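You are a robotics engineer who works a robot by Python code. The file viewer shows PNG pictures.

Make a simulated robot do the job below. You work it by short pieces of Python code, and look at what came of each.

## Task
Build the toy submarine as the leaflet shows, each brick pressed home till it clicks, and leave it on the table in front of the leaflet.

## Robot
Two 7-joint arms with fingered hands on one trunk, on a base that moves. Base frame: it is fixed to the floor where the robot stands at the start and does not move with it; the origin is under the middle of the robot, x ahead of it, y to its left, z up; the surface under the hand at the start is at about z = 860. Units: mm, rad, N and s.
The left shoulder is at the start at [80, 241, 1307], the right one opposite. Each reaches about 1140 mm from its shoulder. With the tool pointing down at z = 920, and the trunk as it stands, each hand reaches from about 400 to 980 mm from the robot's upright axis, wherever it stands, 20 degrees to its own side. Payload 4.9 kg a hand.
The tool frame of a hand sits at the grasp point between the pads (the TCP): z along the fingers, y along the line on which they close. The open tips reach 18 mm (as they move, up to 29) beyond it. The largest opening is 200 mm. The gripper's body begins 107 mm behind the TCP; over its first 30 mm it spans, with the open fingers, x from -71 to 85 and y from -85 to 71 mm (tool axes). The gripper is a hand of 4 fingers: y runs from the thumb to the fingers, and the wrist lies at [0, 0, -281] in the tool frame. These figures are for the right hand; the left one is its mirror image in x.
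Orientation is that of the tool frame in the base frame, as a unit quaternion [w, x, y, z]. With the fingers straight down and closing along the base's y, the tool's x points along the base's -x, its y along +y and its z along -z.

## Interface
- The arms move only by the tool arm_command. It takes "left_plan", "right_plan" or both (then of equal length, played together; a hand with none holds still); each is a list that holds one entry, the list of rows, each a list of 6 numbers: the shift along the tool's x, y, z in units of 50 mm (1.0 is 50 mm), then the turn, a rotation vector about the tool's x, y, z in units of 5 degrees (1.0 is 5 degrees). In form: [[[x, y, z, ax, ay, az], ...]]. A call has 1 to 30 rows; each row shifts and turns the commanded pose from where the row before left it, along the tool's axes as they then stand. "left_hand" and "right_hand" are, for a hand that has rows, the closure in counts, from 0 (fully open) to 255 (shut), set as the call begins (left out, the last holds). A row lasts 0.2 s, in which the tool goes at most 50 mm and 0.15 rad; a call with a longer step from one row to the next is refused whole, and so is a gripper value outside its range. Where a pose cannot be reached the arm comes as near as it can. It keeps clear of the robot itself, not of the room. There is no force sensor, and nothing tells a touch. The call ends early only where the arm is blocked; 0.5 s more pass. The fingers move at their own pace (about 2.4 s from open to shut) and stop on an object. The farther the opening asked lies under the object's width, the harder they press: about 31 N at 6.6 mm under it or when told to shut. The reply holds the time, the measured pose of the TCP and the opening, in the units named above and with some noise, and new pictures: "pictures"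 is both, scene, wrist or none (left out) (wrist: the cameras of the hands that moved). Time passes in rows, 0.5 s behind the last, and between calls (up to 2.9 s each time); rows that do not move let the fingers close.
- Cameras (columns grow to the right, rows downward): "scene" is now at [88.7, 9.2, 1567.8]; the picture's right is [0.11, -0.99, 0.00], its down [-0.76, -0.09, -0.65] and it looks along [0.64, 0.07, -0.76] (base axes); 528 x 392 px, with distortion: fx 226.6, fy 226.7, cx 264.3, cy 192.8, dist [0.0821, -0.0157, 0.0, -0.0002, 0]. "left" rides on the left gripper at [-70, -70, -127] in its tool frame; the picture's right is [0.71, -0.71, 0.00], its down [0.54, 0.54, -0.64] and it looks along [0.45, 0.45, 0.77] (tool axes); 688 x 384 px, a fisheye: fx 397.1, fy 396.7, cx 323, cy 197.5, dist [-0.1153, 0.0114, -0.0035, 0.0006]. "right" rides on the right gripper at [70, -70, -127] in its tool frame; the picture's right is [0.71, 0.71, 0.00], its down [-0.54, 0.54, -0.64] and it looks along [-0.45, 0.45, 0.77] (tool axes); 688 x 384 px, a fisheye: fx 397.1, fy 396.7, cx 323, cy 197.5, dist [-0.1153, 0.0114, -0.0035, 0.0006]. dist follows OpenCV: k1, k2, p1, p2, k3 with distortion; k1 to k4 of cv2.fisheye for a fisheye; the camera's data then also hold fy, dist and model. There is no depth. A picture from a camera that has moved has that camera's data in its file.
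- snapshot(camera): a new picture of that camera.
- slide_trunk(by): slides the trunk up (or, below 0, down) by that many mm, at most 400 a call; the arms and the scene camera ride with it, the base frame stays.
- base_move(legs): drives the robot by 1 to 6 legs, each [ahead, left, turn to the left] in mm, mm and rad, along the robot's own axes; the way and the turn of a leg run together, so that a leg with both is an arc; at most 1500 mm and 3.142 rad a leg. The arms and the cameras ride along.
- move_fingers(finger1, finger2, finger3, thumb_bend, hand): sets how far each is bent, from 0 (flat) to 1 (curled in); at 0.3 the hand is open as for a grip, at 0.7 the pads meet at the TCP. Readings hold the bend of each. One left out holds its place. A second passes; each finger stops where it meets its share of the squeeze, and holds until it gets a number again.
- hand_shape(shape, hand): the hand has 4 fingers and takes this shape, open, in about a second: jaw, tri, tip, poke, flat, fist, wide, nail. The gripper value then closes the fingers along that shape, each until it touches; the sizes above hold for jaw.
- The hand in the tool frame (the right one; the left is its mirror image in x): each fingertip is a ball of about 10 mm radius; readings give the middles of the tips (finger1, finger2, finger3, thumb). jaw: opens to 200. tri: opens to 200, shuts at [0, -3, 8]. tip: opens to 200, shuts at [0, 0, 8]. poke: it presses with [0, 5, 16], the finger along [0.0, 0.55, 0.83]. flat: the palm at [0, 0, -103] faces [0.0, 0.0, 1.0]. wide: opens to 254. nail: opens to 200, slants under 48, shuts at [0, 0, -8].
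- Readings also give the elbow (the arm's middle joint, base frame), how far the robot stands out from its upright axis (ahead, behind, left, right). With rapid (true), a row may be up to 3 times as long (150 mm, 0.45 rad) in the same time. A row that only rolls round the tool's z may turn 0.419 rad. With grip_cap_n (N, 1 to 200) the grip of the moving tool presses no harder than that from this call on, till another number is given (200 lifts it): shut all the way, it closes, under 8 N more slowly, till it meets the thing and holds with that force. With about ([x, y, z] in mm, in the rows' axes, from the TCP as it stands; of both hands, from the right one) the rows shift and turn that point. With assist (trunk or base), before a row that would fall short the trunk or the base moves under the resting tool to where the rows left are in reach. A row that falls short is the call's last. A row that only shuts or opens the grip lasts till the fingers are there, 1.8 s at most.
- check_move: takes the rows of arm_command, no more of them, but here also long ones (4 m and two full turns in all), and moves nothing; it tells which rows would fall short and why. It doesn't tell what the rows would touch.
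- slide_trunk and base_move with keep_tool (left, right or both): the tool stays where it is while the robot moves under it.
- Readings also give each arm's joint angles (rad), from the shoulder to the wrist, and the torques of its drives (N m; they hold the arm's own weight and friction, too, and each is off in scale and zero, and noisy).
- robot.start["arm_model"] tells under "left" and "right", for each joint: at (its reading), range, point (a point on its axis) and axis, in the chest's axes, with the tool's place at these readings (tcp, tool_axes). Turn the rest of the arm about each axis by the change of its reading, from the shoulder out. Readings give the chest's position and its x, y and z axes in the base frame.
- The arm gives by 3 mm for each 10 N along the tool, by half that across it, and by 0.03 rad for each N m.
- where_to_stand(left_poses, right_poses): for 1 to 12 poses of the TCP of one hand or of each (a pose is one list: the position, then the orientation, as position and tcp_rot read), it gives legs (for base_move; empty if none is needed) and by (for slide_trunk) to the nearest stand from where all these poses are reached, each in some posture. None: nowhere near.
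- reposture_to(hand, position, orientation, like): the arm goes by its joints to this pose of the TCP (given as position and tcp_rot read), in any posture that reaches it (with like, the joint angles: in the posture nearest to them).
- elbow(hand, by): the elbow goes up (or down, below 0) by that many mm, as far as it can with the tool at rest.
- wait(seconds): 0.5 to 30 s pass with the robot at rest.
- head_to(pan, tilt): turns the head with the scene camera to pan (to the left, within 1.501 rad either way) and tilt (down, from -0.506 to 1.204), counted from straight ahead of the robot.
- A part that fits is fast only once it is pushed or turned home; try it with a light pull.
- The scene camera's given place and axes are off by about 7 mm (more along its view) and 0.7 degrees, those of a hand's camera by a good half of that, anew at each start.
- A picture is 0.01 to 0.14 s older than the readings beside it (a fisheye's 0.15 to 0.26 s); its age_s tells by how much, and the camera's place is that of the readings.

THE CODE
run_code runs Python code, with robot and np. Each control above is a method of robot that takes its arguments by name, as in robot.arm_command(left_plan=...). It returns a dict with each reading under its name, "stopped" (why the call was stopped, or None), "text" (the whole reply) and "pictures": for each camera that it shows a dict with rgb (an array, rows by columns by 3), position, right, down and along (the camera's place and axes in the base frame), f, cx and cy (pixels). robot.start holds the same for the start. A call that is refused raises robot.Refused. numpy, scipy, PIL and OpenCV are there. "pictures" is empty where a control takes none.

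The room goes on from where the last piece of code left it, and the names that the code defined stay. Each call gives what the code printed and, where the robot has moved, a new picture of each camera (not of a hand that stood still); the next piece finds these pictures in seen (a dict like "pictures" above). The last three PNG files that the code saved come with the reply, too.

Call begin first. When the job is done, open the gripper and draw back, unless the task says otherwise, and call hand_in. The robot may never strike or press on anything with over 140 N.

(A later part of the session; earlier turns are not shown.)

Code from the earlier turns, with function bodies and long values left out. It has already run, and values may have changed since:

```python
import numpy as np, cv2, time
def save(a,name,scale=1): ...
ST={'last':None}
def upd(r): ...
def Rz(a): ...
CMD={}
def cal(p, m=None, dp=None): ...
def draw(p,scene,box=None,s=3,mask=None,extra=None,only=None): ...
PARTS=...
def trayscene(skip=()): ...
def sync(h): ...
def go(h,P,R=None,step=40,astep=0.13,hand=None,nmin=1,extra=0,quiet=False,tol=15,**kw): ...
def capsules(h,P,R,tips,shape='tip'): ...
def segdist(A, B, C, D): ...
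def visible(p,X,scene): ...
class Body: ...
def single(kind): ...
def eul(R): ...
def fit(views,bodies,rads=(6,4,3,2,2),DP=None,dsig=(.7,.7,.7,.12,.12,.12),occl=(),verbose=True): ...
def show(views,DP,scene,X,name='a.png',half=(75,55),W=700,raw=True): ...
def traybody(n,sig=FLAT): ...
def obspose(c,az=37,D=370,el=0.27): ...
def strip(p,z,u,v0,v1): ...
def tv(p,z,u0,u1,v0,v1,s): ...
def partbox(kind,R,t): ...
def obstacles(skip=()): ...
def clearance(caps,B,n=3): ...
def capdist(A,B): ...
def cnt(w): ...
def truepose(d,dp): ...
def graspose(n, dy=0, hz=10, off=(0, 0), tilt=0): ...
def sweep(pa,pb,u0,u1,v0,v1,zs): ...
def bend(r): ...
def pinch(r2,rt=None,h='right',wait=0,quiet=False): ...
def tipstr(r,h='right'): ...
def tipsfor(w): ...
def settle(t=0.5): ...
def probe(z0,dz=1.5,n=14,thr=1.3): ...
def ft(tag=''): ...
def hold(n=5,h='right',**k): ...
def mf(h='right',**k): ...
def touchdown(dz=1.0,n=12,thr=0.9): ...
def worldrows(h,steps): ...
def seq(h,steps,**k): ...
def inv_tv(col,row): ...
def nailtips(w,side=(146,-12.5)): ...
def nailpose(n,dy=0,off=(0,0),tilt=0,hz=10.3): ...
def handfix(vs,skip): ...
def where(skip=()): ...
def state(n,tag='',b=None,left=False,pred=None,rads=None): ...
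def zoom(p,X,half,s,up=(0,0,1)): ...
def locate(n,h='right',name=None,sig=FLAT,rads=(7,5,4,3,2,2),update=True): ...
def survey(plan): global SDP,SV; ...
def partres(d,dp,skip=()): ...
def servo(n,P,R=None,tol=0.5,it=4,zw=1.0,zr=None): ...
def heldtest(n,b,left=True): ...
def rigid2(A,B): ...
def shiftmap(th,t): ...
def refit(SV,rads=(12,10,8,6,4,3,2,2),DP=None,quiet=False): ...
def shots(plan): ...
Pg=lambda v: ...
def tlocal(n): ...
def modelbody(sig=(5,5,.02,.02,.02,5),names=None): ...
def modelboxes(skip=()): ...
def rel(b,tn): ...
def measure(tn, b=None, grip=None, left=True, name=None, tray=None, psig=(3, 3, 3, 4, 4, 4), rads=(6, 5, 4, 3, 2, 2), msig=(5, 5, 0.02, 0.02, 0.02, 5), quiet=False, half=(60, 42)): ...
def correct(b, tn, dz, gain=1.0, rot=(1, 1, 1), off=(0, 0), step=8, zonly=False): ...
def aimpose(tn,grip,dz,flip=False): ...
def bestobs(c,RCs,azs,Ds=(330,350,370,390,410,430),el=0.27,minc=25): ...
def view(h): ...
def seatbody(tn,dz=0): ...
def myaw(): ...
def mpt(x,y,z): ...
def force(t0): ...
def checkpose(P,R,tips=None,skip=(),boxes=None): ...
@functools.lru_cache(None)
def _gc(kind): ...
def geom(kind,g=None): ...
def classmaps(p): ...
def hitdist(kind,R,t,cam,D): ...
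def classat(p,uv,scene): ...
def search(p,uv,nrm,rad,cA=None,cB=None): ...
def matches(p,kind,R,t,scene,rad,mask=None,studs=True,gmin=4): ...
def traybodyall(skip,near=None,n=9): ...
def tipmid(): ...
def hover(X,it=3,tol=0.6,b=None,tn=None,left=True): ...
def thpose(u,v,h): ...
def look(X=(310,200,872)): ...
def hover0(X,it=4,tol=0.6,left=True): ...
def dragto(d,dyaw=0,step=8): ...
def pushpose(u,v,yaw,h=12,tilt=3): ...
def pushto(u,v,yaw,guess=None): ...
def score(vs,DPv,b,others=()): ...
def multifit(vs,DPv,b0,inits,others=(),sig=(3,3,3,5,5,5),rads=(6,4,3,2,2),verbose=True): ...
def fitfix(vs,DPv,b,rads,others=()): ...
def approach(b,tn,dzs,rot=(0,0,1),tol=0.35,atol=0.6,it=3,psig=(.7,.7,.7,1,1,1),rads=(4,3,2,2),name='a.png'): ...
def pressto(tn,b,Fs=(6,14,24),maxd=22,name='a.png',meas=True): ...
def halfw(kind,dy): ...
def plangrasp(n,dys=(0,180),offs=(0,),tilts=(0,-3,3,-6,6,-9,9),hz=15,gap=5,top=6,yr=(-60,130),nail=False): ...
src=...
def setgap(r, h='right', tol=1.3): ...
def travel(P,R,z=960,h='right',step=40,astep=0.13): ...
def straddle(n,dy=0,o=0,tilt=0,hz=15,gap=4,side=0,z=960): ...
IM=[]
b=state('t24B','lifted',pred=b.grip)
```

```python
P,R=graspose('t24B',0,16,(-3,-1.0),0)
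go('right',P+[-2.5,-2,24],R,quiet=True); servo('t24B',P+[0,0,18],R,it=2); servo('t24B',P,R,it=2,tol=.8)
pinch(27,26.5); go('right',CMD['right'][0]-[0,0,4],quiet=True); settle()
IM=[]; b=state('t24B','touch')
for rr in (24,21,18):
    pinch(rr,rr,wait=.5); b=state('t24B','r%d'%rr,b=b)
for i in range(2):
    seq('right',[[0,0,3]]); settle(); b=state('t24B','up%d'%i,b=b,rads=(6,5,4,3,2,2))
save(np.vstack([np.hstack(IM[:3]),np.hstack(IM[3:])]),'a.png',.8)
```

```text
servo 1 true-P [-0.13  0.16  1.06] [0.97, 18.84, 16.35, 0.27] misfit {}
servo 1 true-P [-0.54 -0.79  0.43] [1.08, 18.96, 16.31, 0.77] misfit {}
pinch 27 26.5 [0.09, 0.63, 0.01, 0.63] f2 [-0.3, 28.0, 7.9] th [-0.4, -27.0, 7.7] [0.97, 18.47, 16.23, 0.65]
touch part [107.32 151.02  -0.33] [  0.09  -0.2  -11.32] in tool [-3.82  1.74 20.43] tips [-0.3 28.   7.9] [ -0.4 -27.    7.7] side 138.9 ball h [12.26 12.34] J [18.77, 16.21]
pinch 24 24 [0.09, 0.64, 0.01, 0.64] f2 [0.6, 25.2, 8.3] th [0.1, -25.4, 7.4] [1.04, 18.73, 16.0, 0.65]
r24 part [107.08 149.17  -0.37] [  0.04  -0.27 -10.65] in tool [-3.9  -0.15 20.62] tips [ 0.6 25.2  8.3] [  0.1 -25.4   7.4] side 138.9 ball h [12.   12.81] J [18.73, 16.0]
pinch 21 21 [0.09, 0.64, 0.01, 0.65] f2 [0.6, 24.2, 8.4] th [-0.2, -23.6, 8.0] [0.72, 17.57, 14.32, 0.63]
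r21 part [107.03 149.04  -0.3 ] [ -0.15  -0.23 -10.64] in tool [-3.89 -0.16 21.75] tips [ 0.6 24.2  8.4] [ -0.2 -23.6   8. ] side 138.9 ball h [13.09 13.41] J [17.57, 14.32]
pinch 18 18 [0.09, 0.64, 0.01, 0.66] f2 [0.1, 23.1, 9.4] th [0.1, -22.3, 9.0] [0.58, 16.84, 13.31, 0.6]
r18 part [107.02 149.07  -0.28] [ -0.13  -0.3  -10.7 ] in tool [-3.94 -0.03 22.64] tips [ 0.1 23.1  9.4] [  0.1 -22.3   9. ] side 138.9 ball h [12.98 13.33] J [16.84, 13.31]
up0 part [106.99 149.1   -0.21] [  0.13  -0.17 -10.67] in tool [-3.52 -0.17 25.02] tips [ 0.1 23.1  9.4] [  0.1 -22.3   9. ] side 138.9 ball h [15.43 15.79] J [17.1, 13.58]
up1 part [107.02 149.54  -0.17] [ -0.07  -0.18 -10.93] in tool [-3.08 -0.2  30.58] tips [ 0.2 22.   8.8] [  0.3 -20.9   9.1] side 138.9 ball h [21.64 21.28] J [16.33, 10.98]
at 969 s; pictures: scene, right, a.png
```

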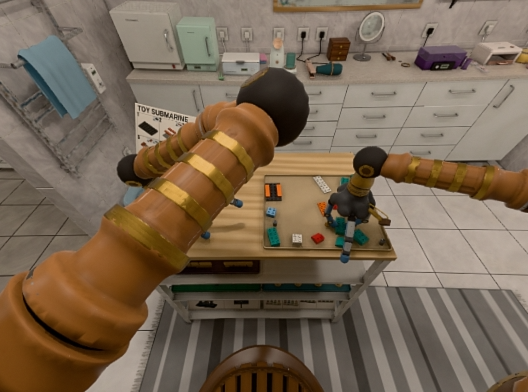

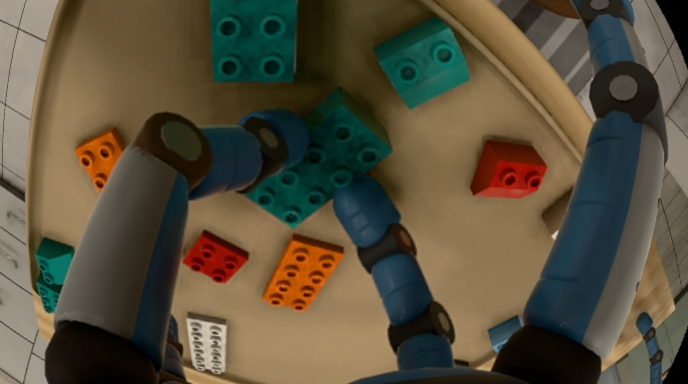

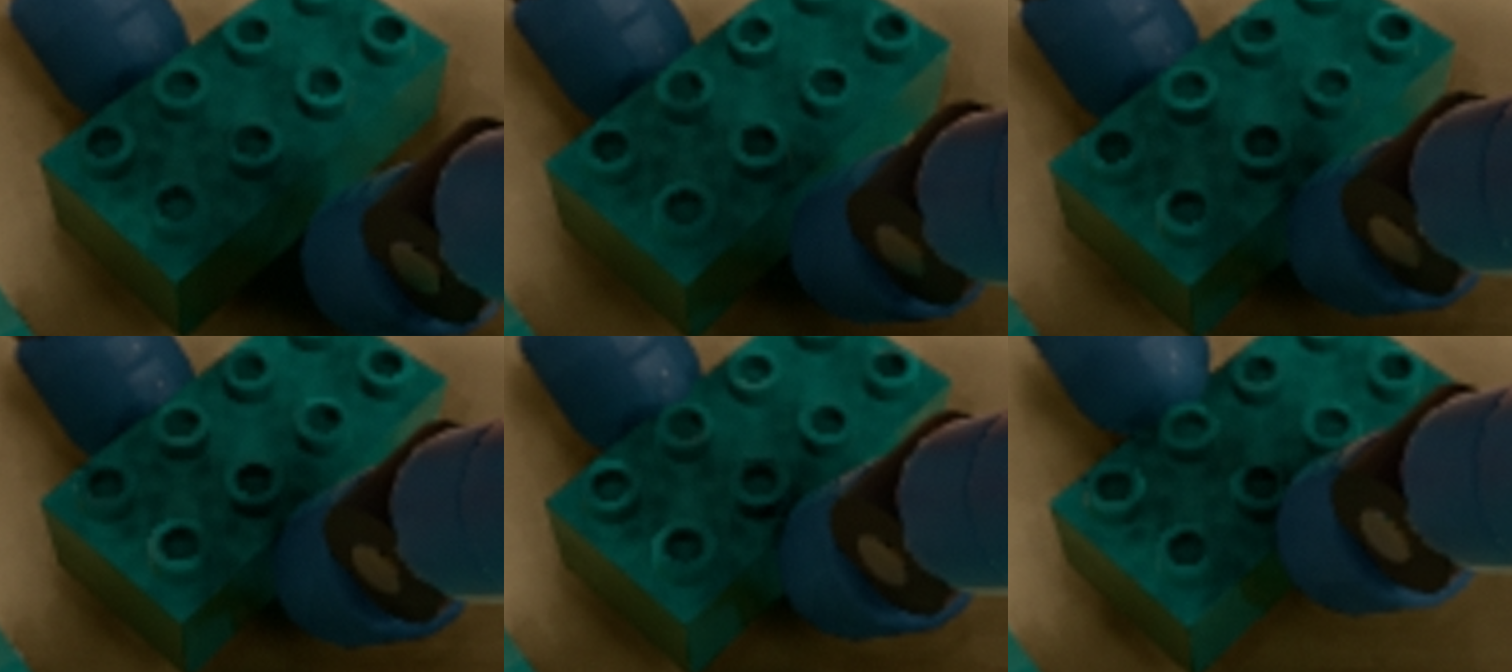

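```python
setgap(28); settle(); locate('t24B')
P,R=graspose('t24B',0,11.5,(-1,0),0)
servo('t24B',P+[0,0,5],R,it=2); servo('t24B',P,R,it=2,tol=.8)
IM=[]; b=state('t24B','open')
pinch(26,26,wait=.5); pinch(23.5,23.5,wait=.5); b=state('t24B','r23.5',b=b)
for i in range(3):
    seq('right',[[0,0,3]]); settle(); b=state('t24B','up%d'%i,b=Body(b.parts,b.R,b.t+[0,0,1.],(2,2,3,4,4,3),'t24B'),rads=(6,5,4,3,2,2))
settle(3); b=state('t24B','later',b=b,rads=(6,5,4,3,2,2))
save(np.vstack([np.hstack(IM[:3]),np.hstack(IM[3:])]),'a.png',.8)
```

```text
gap [0.09, 0.63, 0.01, 0.63] f2 [0.0, 27.7, 7.8] th [0.9, -27.2, 8.5]
fit {('r0', 't24B'): (161, 0.2), ('r0', 'tray'): (655, 0.26)}
t24B at [106.86 149.55 865.5 ] [ -0.    -0.   -10.75] moved [-0.24 -1.53  0.51] | hand -cmd [ 2.86  1.12 -3.19] dp [-0.2  -0.84  0.67 -0.04  0.08  0.11]
servo 1 true-P [-1.1  -0.4   0.69] [1.18, 18.78, 16.12, 0.79] misfit {}
servo 1 true-P [ 0.58 -0.38 -0.05] [1.14, 18.6, 16.36, 0.73] misfit {}
open part [107.08 149.68  -0.27] [  0.02  -0.16 -10.85] in tool [-0.69  0.42 19.71] tips [ 0.  27.7  7.8] [  0.9 -27.2   8.5] side 138.9 ball h [11.67 10.93] J [18.6, 16.36]
pinch 26 26 [0.09, 0.63, 0.01, 0.63] f2 [0.0, 27.7, 7.8] th [0.9, -27.2, 8.5] [1.08, 18.51, 16.2, 0.73]
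pinch 23.5 23.5 [0.09, 0.64, 0.01, 0.64] f2 [0.7, 24.8, 7.9] th [0.1, -24.5, 7.9] [0.98, 18.88, 16.09, 0.55]
r23.5 part [107.   149.06  -0.34] [  0.    -0.25 -10.9 ] in tool [-0.69 -0.27 19.89] tips [ 0.7 24.8  7.9] [  0.1 -24.5   7.9] side 138.9 ball h [11.69 11.64] J [18.88, 16.09]
up0 part [106.61 149.    -0.02] [ -0.05   0.04 -10.74] in tool [-0.89 -0.44 22.15] tips [ 0.7 24.8  7.9] [  0.1 -24.5   7.9] side 138.9 ball h [14.26 14.21] J [18.48, 16.12]
up1 part [106.77 149.26  -0.22] [ -0.1   -0.11 -10.81] in tool [-1.24 -0.34 25.74] tips [ 0.7 24.8  7.9] [  0.1 -24.5   7.9] side 138.9 ball h [17.65 17.61] J [18.42, 16.16]
up2 part [106.91 149.4   -0.18] [ -0.16  -0.05 -10.83] in tool [-1.2 -0.5 28.6] tips [ 0.7 24.8  7.9] [  0.1 -24.5   7.9] side 138.9 ball h [20.56 20.51] J [18.78, 16.19]
later part [106.92 149.39  -0.17] [ -0.16  -0.07 -10.88] in tool [-1.22 -0.51 28.54] tips [ 0.7 24.8  7.9] [  0.1 -24.5   7.9] side 138.9 ball h [20.5  20.45] J [18.84, 16.24]
at 984 s; pictures: scene, a.png
```

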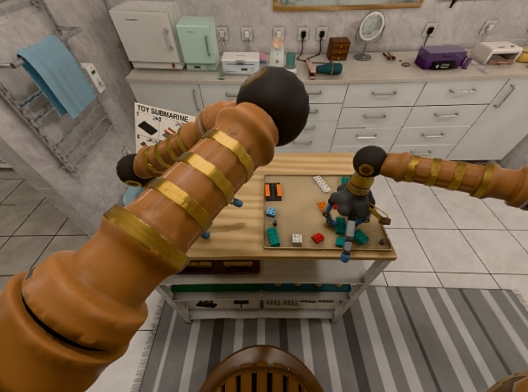

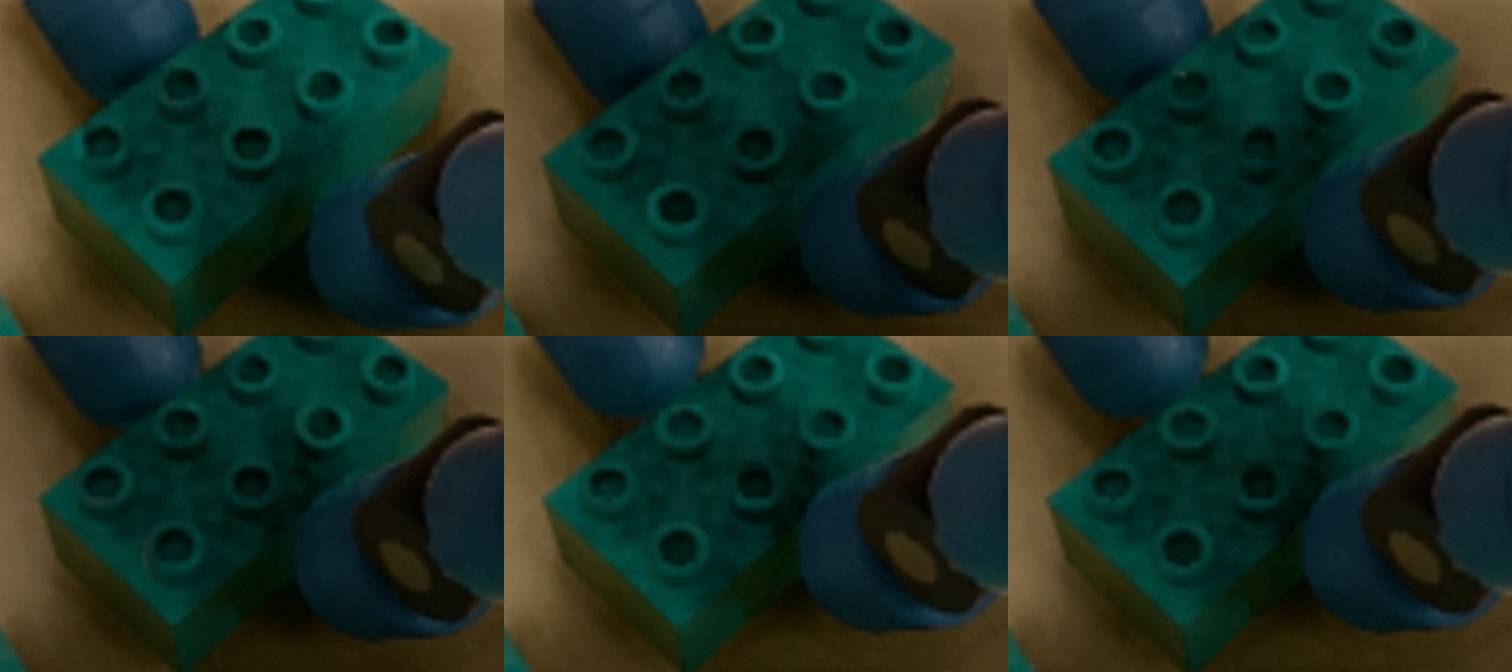

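```python
setgap(29); seq('right',[[0,0,15],[0,0,30],[0,0,30]])
r=upd(robot.hand_shape(shape='tip',hand='right')); hold(15,hand=cnt(39)); ft(); settle(); locate('t24B')
for tl in (0,-3,-5):
    P,R=graspose('t24B',0,11.5,(-1,0),tl)
    print(tl,[clearance(capsules('right',P,R,np.array([[s,0,z],[0,25,8],[-s,0,z],[0,-25,8.]])),obstacles(['t24B']),2) for s,z in ((146,-12),(130,0),(115,6))])
```

```text
gap [0.09, 0.62, 0.01, 0.62] f2 [-0.5, 30.0, 7.7] th [0.1, -30.0, 7.9]
 995.5 tip 38.2 [0.0, 0.63, 0.0, 0.62] [[143.9, 0.0, -11.2], [0.3, 28.5, 8.3], [-145.5, -0.1, -12.9], [0.4, -28.5, 8.0]]
fit {('r0', 't24B'): (160, 0.16), ('r0', 'tray'): (692, 0.22)}
t24B at [106.88 149.38 865.5 ] [  0.    -0.   -10.82] moved [ 0.02 -0.17 -0.07] | hand -cmd [ 2.98  0.06 -4.61] dp [ 0.7  -0.3   0.26  0.01 -0.01  0.16]
0 [[(-0.5, 'yellow', 'f2'), (1.3, 'blueB', 'f3')], [(-0.5, 'yellow', 'f2'), (2.1, 'blueB', 'f3')], [(-7.8, 'rplate', 'f3'), (-0.5, 'yellow', 'f2')]]
-3 [[(-0.5, 'yellow', 'f2'), (6.5, 't23A', 'th')], [(-0.5, 'yellow', 'f2'), (2.5, 'blueB', 'f3')], [(-1.8, 'rplate', 'f3'), (-0.5, 'yellow', 'f2')]]
-5 [[(-0.5, 'yellow', 'f2'), (6.0, 't23A', 'th')], [(-0.5, 'yellow', 'f2'), (4.3, 'blueB', 'f3')], [(-0.5, 'yellow', 'f2'), (2.2, 'rplate', 'f3')]]
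at 996 s; pictures: scene, right
```

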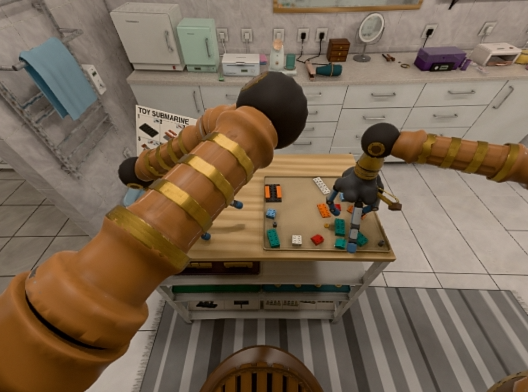

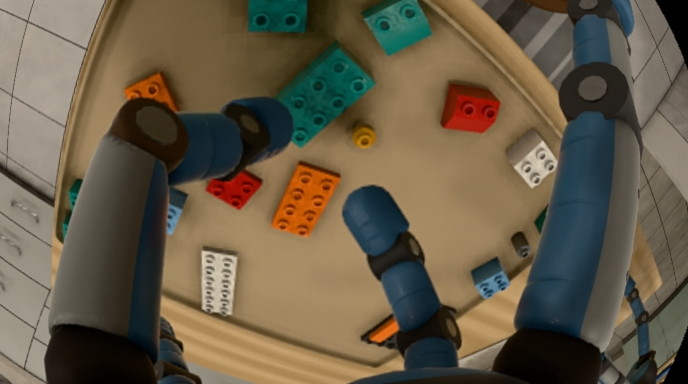

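```python
P,R=graspose('t24B',0,11.5,(-1,0),-3)
go('right',P+[-2.5,-1,28],R,quiet=True); servo('t24B',P+[0,0,22],R,it=2); servo('t24B',P+[0,0,5],R,it=2); servo('t24B',P,R,it=2,tol=.8)
IM=[]; b=state('t24B','open')
hold(6,hand=cnt(30)); b=state('t24B','w30',b=b); ft()
hold(6,hand=cnt(26)); b=state('t24B','w26',b=b); ft()
for i in range(3):
    seq('right',[[0,0,3]]); settle(); b=state('t24B','up%d'%i,b=Body(b.parts,b.R,b.t+[0,0,1.],(2,2,3,4,4,3),'t24B'),rads=(6,5,4,3,2,2))
ft(); save(np.vstack([np.hstack(IM[:3]),np.hstack(IM[3:])]),'a.png',.8)
```

```text
servo 1 true-P [-0.3 -0.3 -0.7] [1.23, 18.29, 16.12, 0.9] misfit {}
servo 1 true-P [-0.57 -1.53  1.04] [1.1, 18.68, 15.91, 1.02] misfit {}
servo 1 true-P [ 0.11  0.2  -0.  ] [1.1, 18.6, 16.13, 1.12] misfit {}
open part [107.   149.49  -0.22] [ -0.12  -0.16 -10.83] in tool [-0.43 -0.11 19.75] tips [ 0.5 29.   8. ] [  0.4 -28.5   8. ] side 143.9 ball h [11.47 11.47] J [18.6, 16.13]
w30 part [107.02 148.53  -0.11] [  0.06  -0.27 -11.35] in tool [-0.57 -1.3  19.67] tips [ 0.3 19.2  4.7] [ -0.5 -22.5   6.4] side 129.2 ball h [14.78 13.15] J [17.6, 14.55]
 1004.1 tip 31.6 [0.16, 0.67, 0.26, 0.64] [[129.2, -0.1, 1.2], [0.3, 19.2, 4.7], [-115.0, 0.1, 5.5], [-0.5, -22.5, 6.4]]
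w26 part [106.8  148.84  -0.05] [ -0.14  -0.14 -11.38] in tool [-0.22 -1.16 21.21] tips [-0.1 20.   7.3] [  0.2 -20.5   7.1] side 134.1 ball h [13.83 14.02] J [16.66, 13.72]
 1006.5 tip 26.7 [0.13, 0.66, 0.19, 0.65] [[134.1, 0.4, -3.2], [-0.1, 20.0, 7.3], [-125.7, 0.3, 2.2], [0.2, -20.5, 7.1]]
up0 part [106.88 149.27  -0.13] [ -0.01  -0.28 -11.55] in tool [-0.81 -0.67 22.33] tips [ 0.  22.7  8.4] [  0.4 -23.9   7.5] side 136.9 ball h [13.72 14.62] J [17.26, 14.3]
up1 part [106.61 148.33  -0.09] [ -0.14  -0.2  -11.42] in tool [-0.62 -1.15 27.61] tips [ 0.  23.2  7. ] [ -0.8 -23.2   6. ] side 139.1 ball h [20.43 21.51] J [16.61, 13.06]
up2 part [106.17 145.77  -0.39] [ -0.05  -0.27 -11.36] in tool [ 0.3  -3.34 31.79] tips [-0.1 15.9  5. ] [ -0.5 -17.8   5.5] side 127.9 ball h [26.33 25.93] J [15.76, 11.7]
 1010.1 tip 25.7 [0.18, 0.69, 0.18, 0.65] [[127.9, -0.7, 0.2], [-0.1, 15.9, 5.0], [-127.7, 0.0, 0.1], [-0.5, -17.8, 5.5]]
at 1010 s; pictures: scene, right, a.png
```

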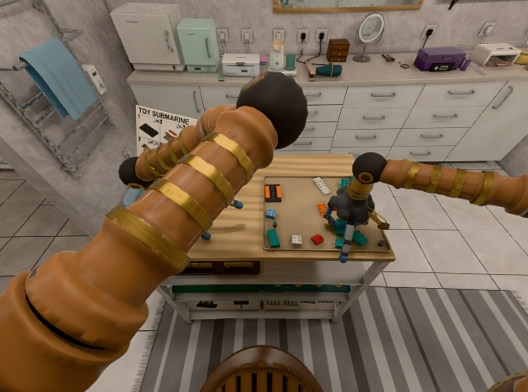

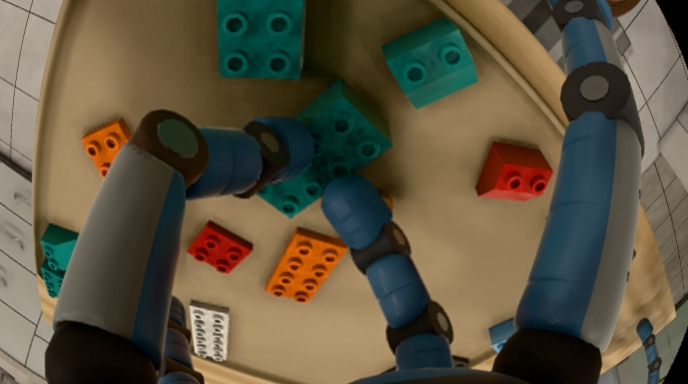

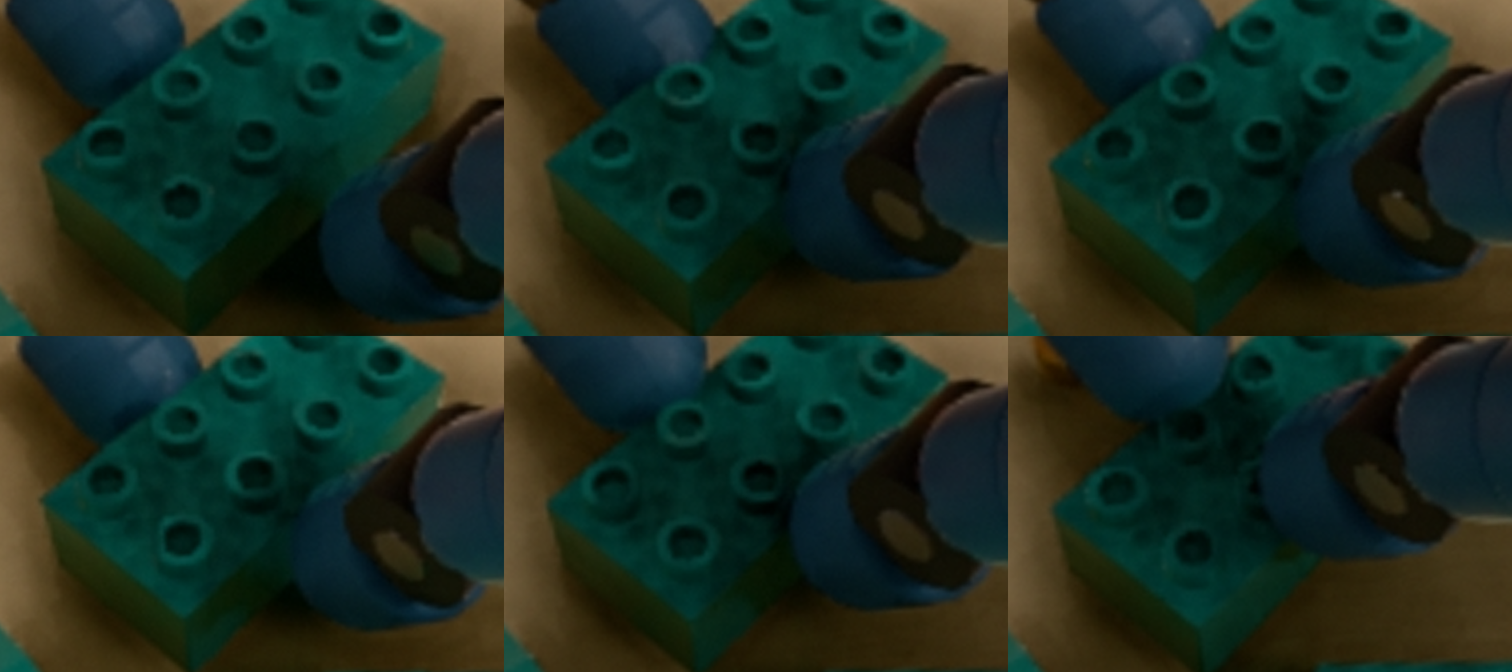

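```python
hold(6,hand=cnt(40)); seq('right',[[0,0,10],[0,0,20]]); settle(); locate('t24B')
seq('right',[[0,0,30]]); mf(finger1=0,finger3=0); settle(1)
P,R=straddle('white',0,0,0,hz=10.5,gap=5)
IM=[]; b=state('white','open')
yv=R[:,1]
for i in range(3):
    seq('right',[yv*3]*(3 if i==0 else 1)); settle(); b=state('white','push%d'%i,b=Body(b.parts,b.R,b.t+yv*(3),(2,2,.3,.3,.3,3),'white'),rads=(7,5,4,3,2,2))
    if i<2: seq('right',[-yv*2,[0,0,3.5],yv*2])
save(np.hstack(IM[1:]),'a.png',.8)
```

```text
fit {('r0', 't24B'): (148, 0.22), ('r0', 'tray'): (726, 0.27)}
t24B at [106.08 147.29 865.5 ] [ -0.     0.   -11.31] moved [-0.81 -2.09 -0.5 ] | hand -cmd [ 3.12  1.43 -3.87] dp [ 0.79 -2.19  0.03 -0.04  0.05  0.08]
gap [0.1, 0.61, 0.08, 0.62] f2 [-0.5, 31.8, 8.6] th [0.1, -29.9, 8.3]
fit {('r0', 'white'): (92, 0.22), ('r0', 'tray'): (806, 0.21)}
white at [ 50.56 310.52 865.5 ] [ 0.   -0.   -4.68] moved [-0.08 -0.02 -0.34] | hand -cmd [ 4.29  1.16 -2.86] dp [ 0.09 -0.32  0.24 -0.07  0.05  0.05]
servo 2 true-P [ 0.23  0.3  -0.3 ] [1.22, 17.73, 15.75, 1.29] misfit {}
servo 1 true-P [-0.24  0.29  0.49] [0.91, 17.41, 15.0, 1.84] misfit {}
open part [ 50.56 310.45   0.07] [-0.23  0.34 -4.33] in tool [-0.34  0.64 18.92] tips [-0.5 31.8  8.6] [  0.1 -29.9   8.3] side 138.5 ball h [10.38 10.72] J [17.41, 15.0]
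push0 part [ 50.87 313.5    0.06] [-0.21  0.33 -4.87] in tool [-1.24 -4.95 18.59] tips [-0.5 31.8  8.6] [  0.1 -29.9   8.3] side 138.5 ball h [ 9.95 10.42] J [16.73, 14.04]
push1 part [ 50.98 316.34   0.07] [-0.2   0.31 -5.2 ] in tool [-0.69 -4.72 21.2 ] tips [-0.5 31.8  8.6] [  0.1 -29.9   8.3] side 138.5 ball h [12.69 12.96] J [17.77, 15.69]
push2 part [ 51.32 319.03   0.07] [-0.19  0.33 -5.32] in tool [-0.89 -4.62 24.53] tips [-0.5 31.8  8.6] [  0.1 -29.9   8.3] side 138.5 ball h [16.01 16.3 ] J [17.73, 15.93]
at 1035 s; pictures: scene, right, a.png
```

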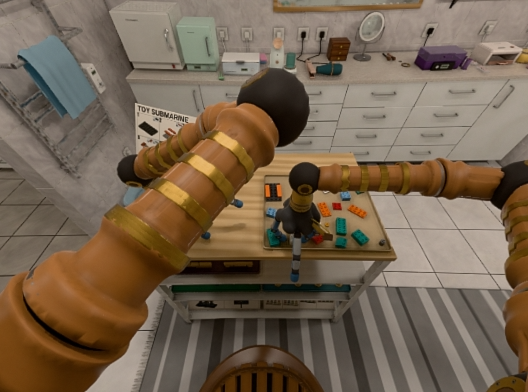

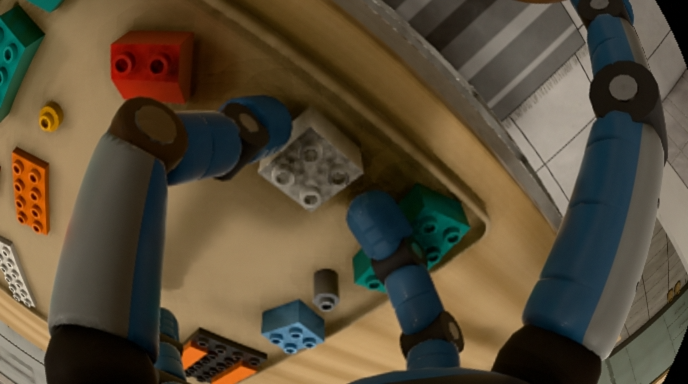

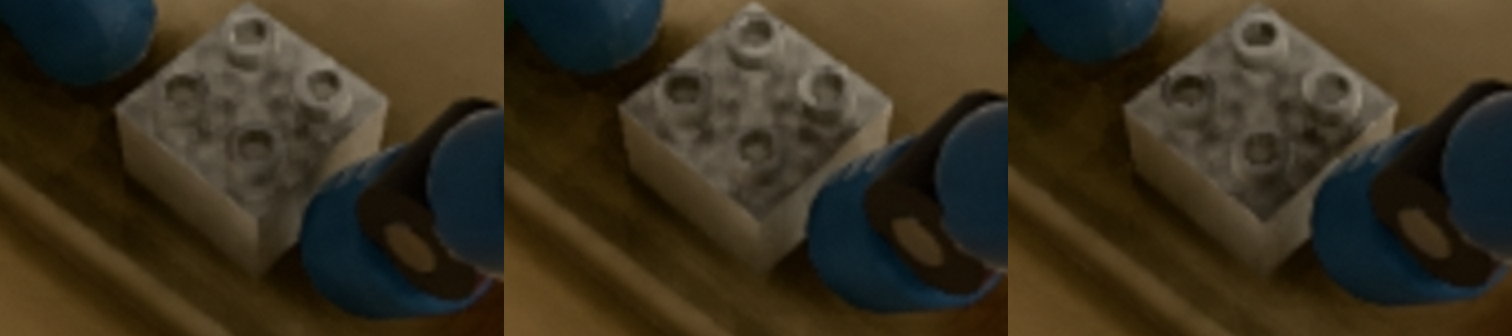

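```python
seq('right',[-yv*5.3,[0,0,-3]]); settle(); IM=[]
b=state('white','open',b=b)
for rr in (26,23.5,21):
    pinch(rr,rr,wait=.3); b=state('white','r%.1f'%rr,b=b)
for i in range(2):
    seq('right',[[0,0,3]]); settle(); b=state('white','up%d'%i,b=Body(b.parts,b.R,b.t+[0,0,1.],(2,2,3,4,4,3),'white'),rads=(6,5,4,3,2,2))
save(np.vstack([np.hstack(IM[:3]),np.hstack(IM[3:])]),'a.png',.8)
```

```text
open part [ 51.27 318.89   0.06] [-0.19  0.31 -5.26] in tool [-0.99  0.04 21.47] tips [-0.5 31.8  8.6] [  0.1 -29.9   8.3] side 138.5 ball h [12.95 13.21] J [17.77, 15.67]
Traceback (most recent call last):
  File "code130", line 4, in <module>
    pinch(rr,rr,wait=.3); b=state('white','r%.1f'%rr,b=b)
    ~~~~~^^^^^^^^^^^^^^^
Refused: 0.3 is not a number from 0.5 to 30
at 1037 s; pictures: scene, right
```

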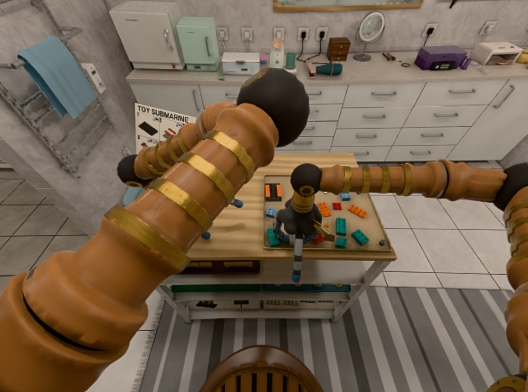

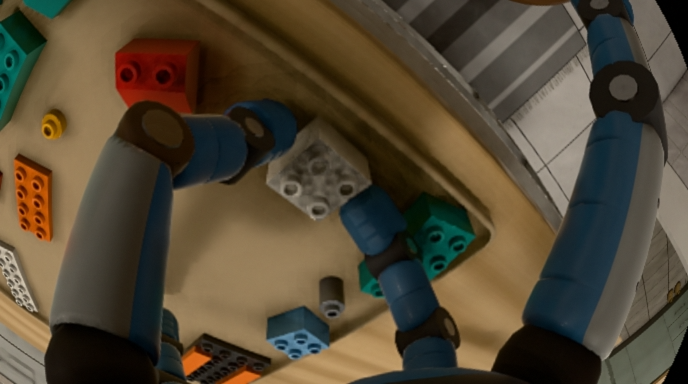

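```python
b=state('white','r26',b=b)
for rr in (23.5,21):
    pinch(rr,rr,wait=.5); b=state('white','r%.1f'%rr,b=b)
for i in range(2):
    seq('right',[[0,0,3]]); settle(); b=state('white','up%d'%i,b=Body(b.parts,b.R,b.t+[0,0,1.],(2,2,3,4,4,3),'white'),rads=(6,5,4,3,2,2))
save(np.vstack([np.hstack(IM[:3]),np.hstack(IM[3:])]),'a.png',.8)
```

```text
r26 part [ 51.34 318.92   0.07] [-0.18  0.28 -5.24] in tool [-1.04  0.11 21.6 ] tips [ 0.  27.3  8.5] [ -0.3 -27.    7.8] side 138.5 ball h [13.2  13.86] J [17.57, 15.49]
pinch 23.5 23.5 [0.1, 0.64, 0.08, 0.64] f2 [0.2, 25.6, 7.6] th [0.5, -24.8, 8.2] [1.25, 17.56, 15.56, 1.66]
r23.5 part [ 51.32 318.65   0.07] [-0.17  0.3  -5.37] in tool [-1.05 -0.2  21.64] tips [ 0.2 25.6  7.6] [  0.5 -24.8   8.2] side 138.5 ball h [14.14 13.5 ] J [17.56, 15.56]
pinch 21 21 [0.1, 0.64, 0.08, 0.65] f2 [-0.4, 23.4, 9.0] th [0.1, -22.6, 9.6] [1.09, 16.89, 14.39, 1.38]
r21.0 part [ 51.36 318.74   0.08] [-0.16  0.31 -5.25] in tool [-1.14 -0.1  22.8 ] tips [-0.4 23.4  9. ] [  0.1 -22.6   9.6] side 138.5 ball h [13.88 13.27] J [16.89, 14.39]
up0 part [ 51.15 318.4    0.38] [-0.36  0.11 -5.57] in tool [-1.41 -0.27 25.98] tips [-0.4 23.4  9. ] [  0.1 -22.6   9.6] side 138.5 ball h [17.38 16.76] J [16.58, 13.99]
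up1 part [ 51.05 318.51   0.36] [-0.11  0.65 -5.24] in tool [-0.69 -0.13 29.01] tips [ 0.5 23.5  8. ] [ -0.7 -22.1   8.3] side 138.5 ball h [21.4  21.05] J [17.01, 13.71]
at 1042 s; pictures: scene, right, a.png
```

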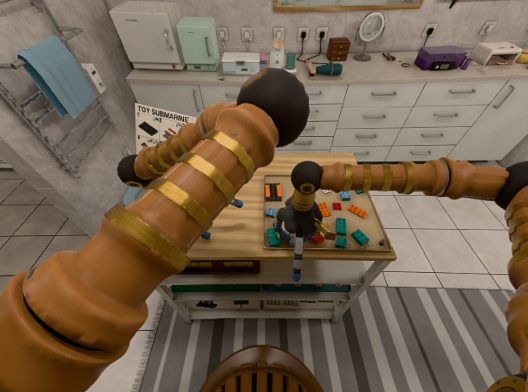

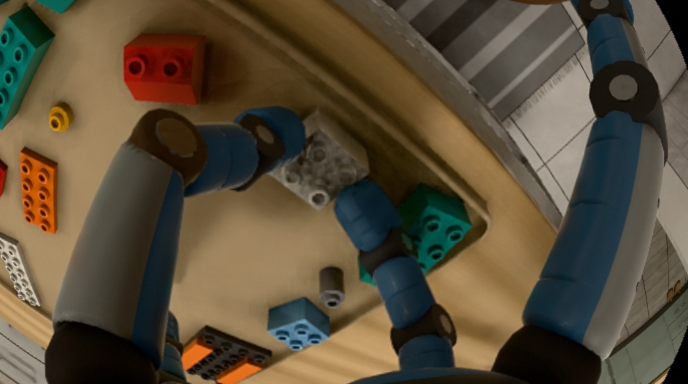

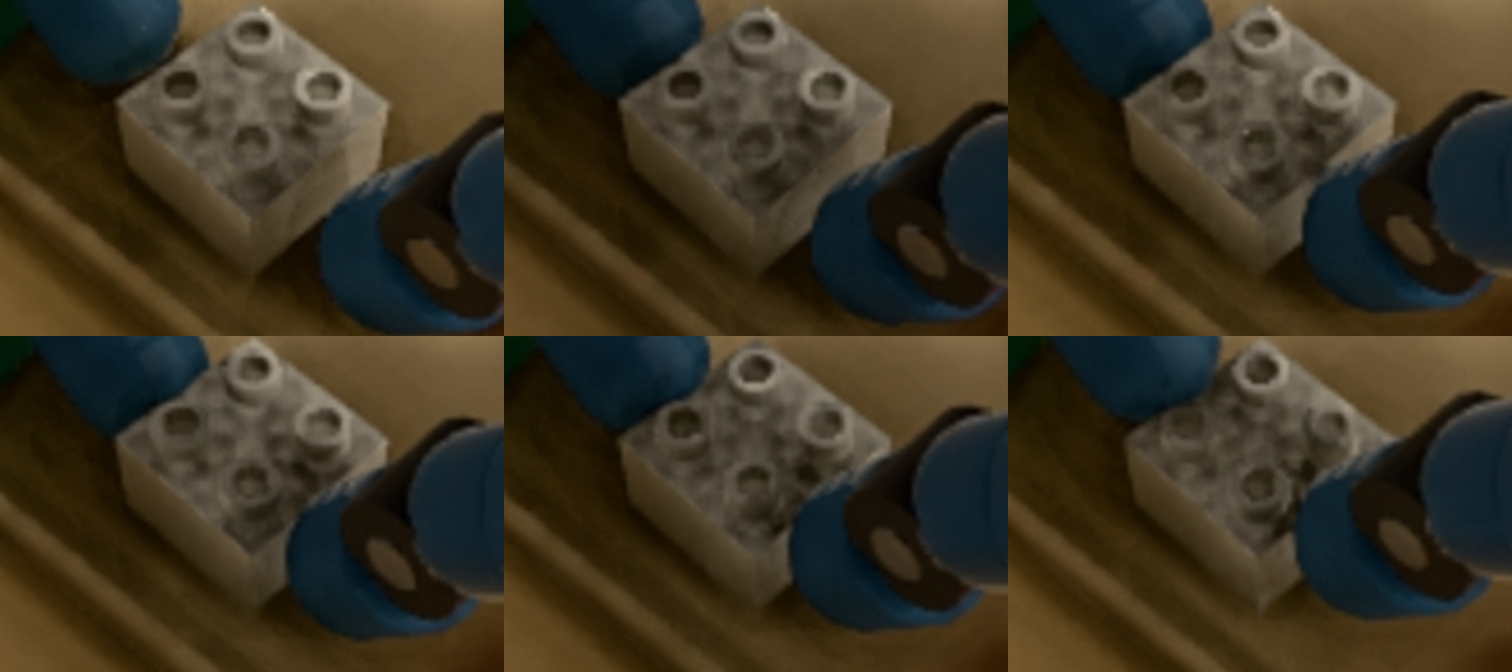

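```python
setgap(28); seq('right',[[0,0,-4],[0,0,-3.5]]); pinch(23,23,wait=.5); IM=[]
b=state('white','light',b=b)
seq('right',[[4,0,0]]*3); settle(); b=state('white','drag',b=Body(b.parts,b.R,b.t+[8,0,0],(5,2,.3,.3,.3,5),'white'),rads=(12,9,7,5,4,3,2,2))
save(np.hstack(IM),'a.png')
```

```text
gap [0.1, 0.62, 0.08, 0.63] f2 [0.3, 29.1, 7.8] th [0.3, -26.9, 9.4]
pinch 23 23 [0.1, 0.64, 0.08, 0.64] f2 [0.8, 25.7, 8.4] th [0.2, -24.5, 8.8] [1.38, 17.82, 15.04, 1.41]
light part [ 51.3  318.18   0.05] [-0.01  0.52 -4.98] in tool [-1.22 -0.09 20.29] tips [ 0.8 25.7  8.4] [  0.2 -24.5   8.8] side 138.5 ball h [11.97 11.52] J [17.82, 15.04]
drag part [ 55.69 318.04   0.05] [-0.02  0.5  -4.14] in tool [ 6.53 -0.63 19.92] tips [ 0.8 25.7  8.4] [  0.2 -24.5   8.8] side 138.5 ball h [11.57 11.14] J [17.6, 15.51]
at 1049 s; pictures: scene, right, a.png
```

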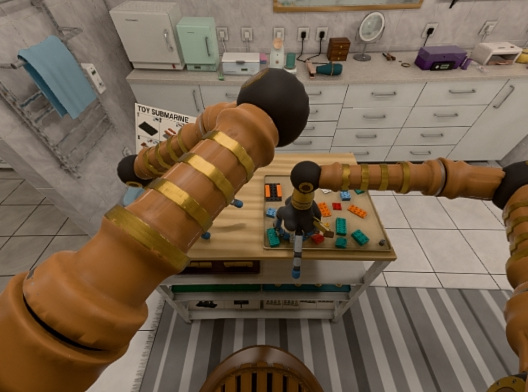

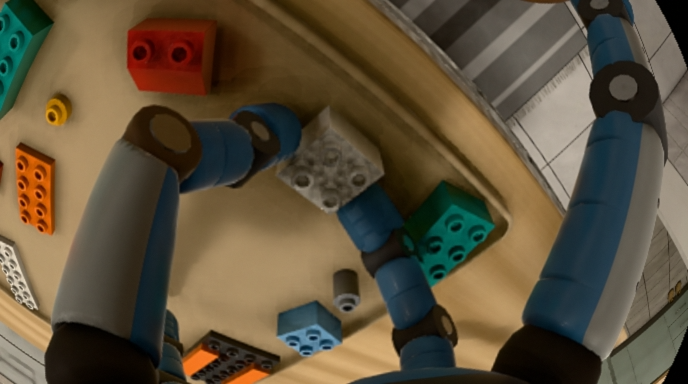

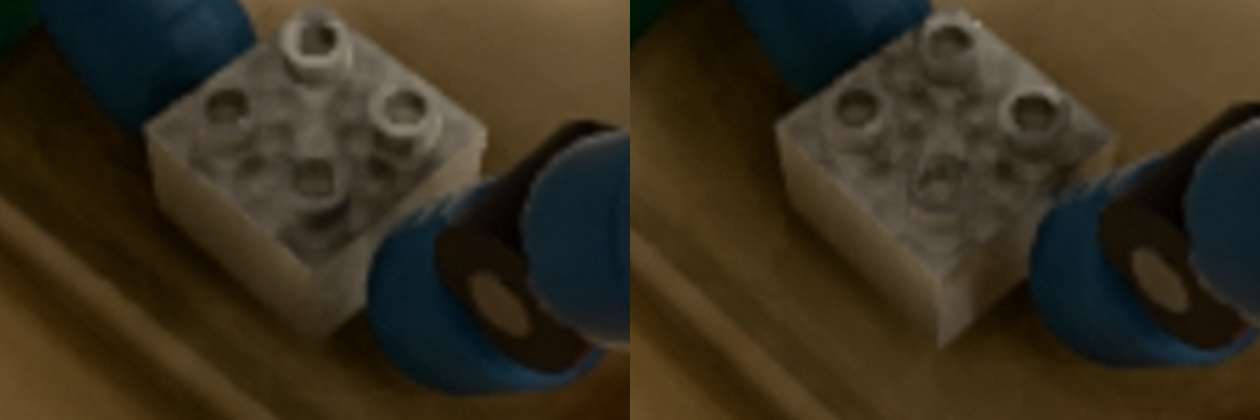

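```python
PARTS['white'][1:]=[b.t[0],b.t[1],eul(b.R)[2]]
setgap(28); seq('right',[[0,0,10],[0,0,20]]); pinch(11,11,wait=.5)
P,R=pushpose(29,320,-8,h=16,tilt=0); print(checkpose(P,R))
go('right',P+[-3,0,28],R,quiet=True); servo(None,P+[0,0,20],R,it=2); servo(None,P+[0,0,2],R,it=2)
dv=Rz(-12)@[5,0,0]; seq('right',[dv]*2+[dv+[0,0,-3]]+[dv]*14); seq('right',[[-3,0,3],[0,0,15],[0,0,15],[20,-4,10]]); settle()
PARTS['white'][1:]=[29+85*.978+25,320-85*.208-4,-8]
locate('white',rads=(14,11,8,6,4,3,2,2),name='a.png')
```

```text
gap [0.1, 0.63, 0.08, 0.63] f2 [-0.3, 28.1, 8.6] th [0.1, -27.5, 9.2]
pinch 11 11 [0.1, 0.69, 0.08, 0.69] f2 [0.1, 12.2, 7.8] th [0.5, -12.5, 7.6] [1.24, 17.99, 15.91, 0.88]
([(-1.3, 'rimN', 'th'), (-0.6, 'white', 'f2'), (15.0, 't24A', 'f2')], 138)
servo 1 true-P [-0.52 -0.28 -0.51] [1.5, 17.1, 15.41, 1.45] misfit {'t24A': 1.8}
servo 1 true-P [-0.5   0.15  1.66] [0.06, 15.44, 13.24, 1.15] misfit {'t24A': 2.2}
fit {('r0', 'white'): (38, 0.66), ('r0', 'tray'): (687, 0.32)}
white at [142.78 302.07 865.5 ] [ -0.    -0.   -13.01] moved [ 5.65  3.75 -5.01] | hand -cmd [ 5.26  0.69 -4.01] dp [-0.43 -1.6  -1.74 -0.1  -0.19  0.23]
at 1064 s; pictures: scene, right, a.png
```

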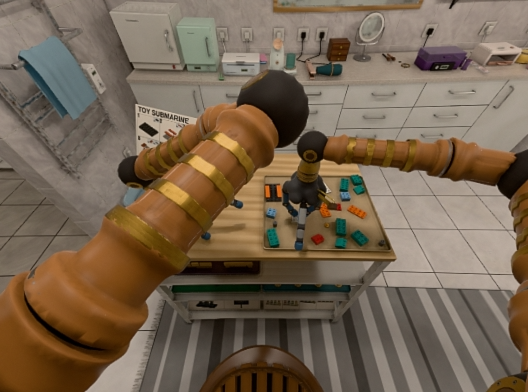

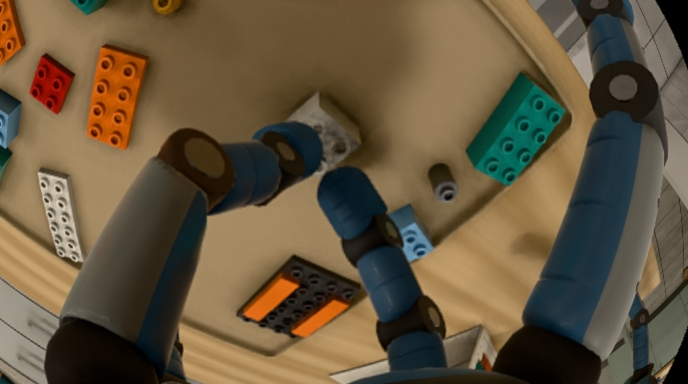

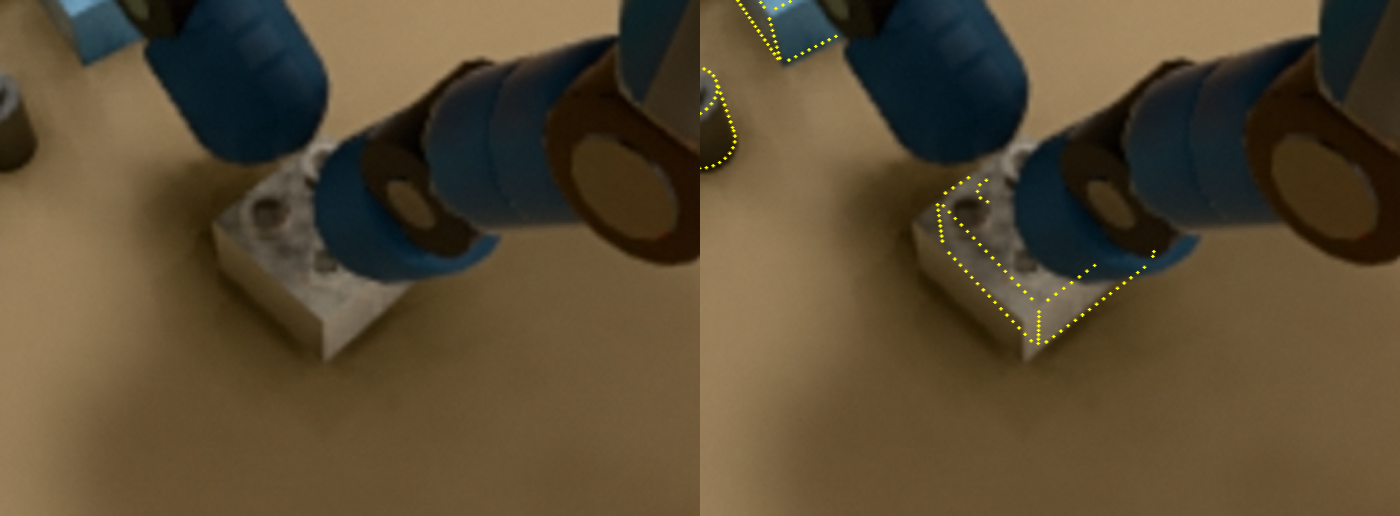

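```python
seq('right',[[0,0,30],[0,0,20]]); r=upd(robot.hand_shape(shape='nail',hand='right'))
PARTS['white'][1:]=[137,301,-10]
SV=shots([(110,310,965,0),(110,330,965,70),(150,180,965,0)])
DP=refit(SV,rads=(9,7,5,4,3,2,2),quiet=True); print(DP)
save(np.vstack([draw(cal(d,dp=dp),trayscene(),s=2) for d,dp in zip(SV[:2],DP)]),'a.png',.9)
```

```text
orB [180.24  68.69  49.55] [-0.44  1.13 -0.19]
rplate [203.39 140.04  -4.8 ] [-0.46  0.72 -0.19]
yellow [117.83 194.3    0.  ] [ 0.2   0.97 -0.  ]
white [137.44 305.01  -8.54] [0.44 4.01 1.46]
rslope [ 58.27 238.82  29.64] [0.12 0.63 0.24]
t24B [105.95 148.2  -11.24] [-0.13  0.91  0.08]
blueB [250.5   98.52   2.58] [-0.56  0.92 -0.18]
t24C [312.49  84.74 -21.24] [-2.11 -1.49 -4.17]
wplate [320.37 178.08  20.79] [-0.61  0.67  0.01]
t24A [ 60.25 394.31  12.22] [ 0.26  2.57 -0.86]
[[-0.3  -0.29  0.22 -0.02  0.05  0.08]
 [-0.33  0.89  0.52  0.01  0.05 -0.07]
 [ 0.65 -0.69  0.52 -0.03 -0.   -0.04]]
at 1073 s; pictures: scene, right, a.png
```

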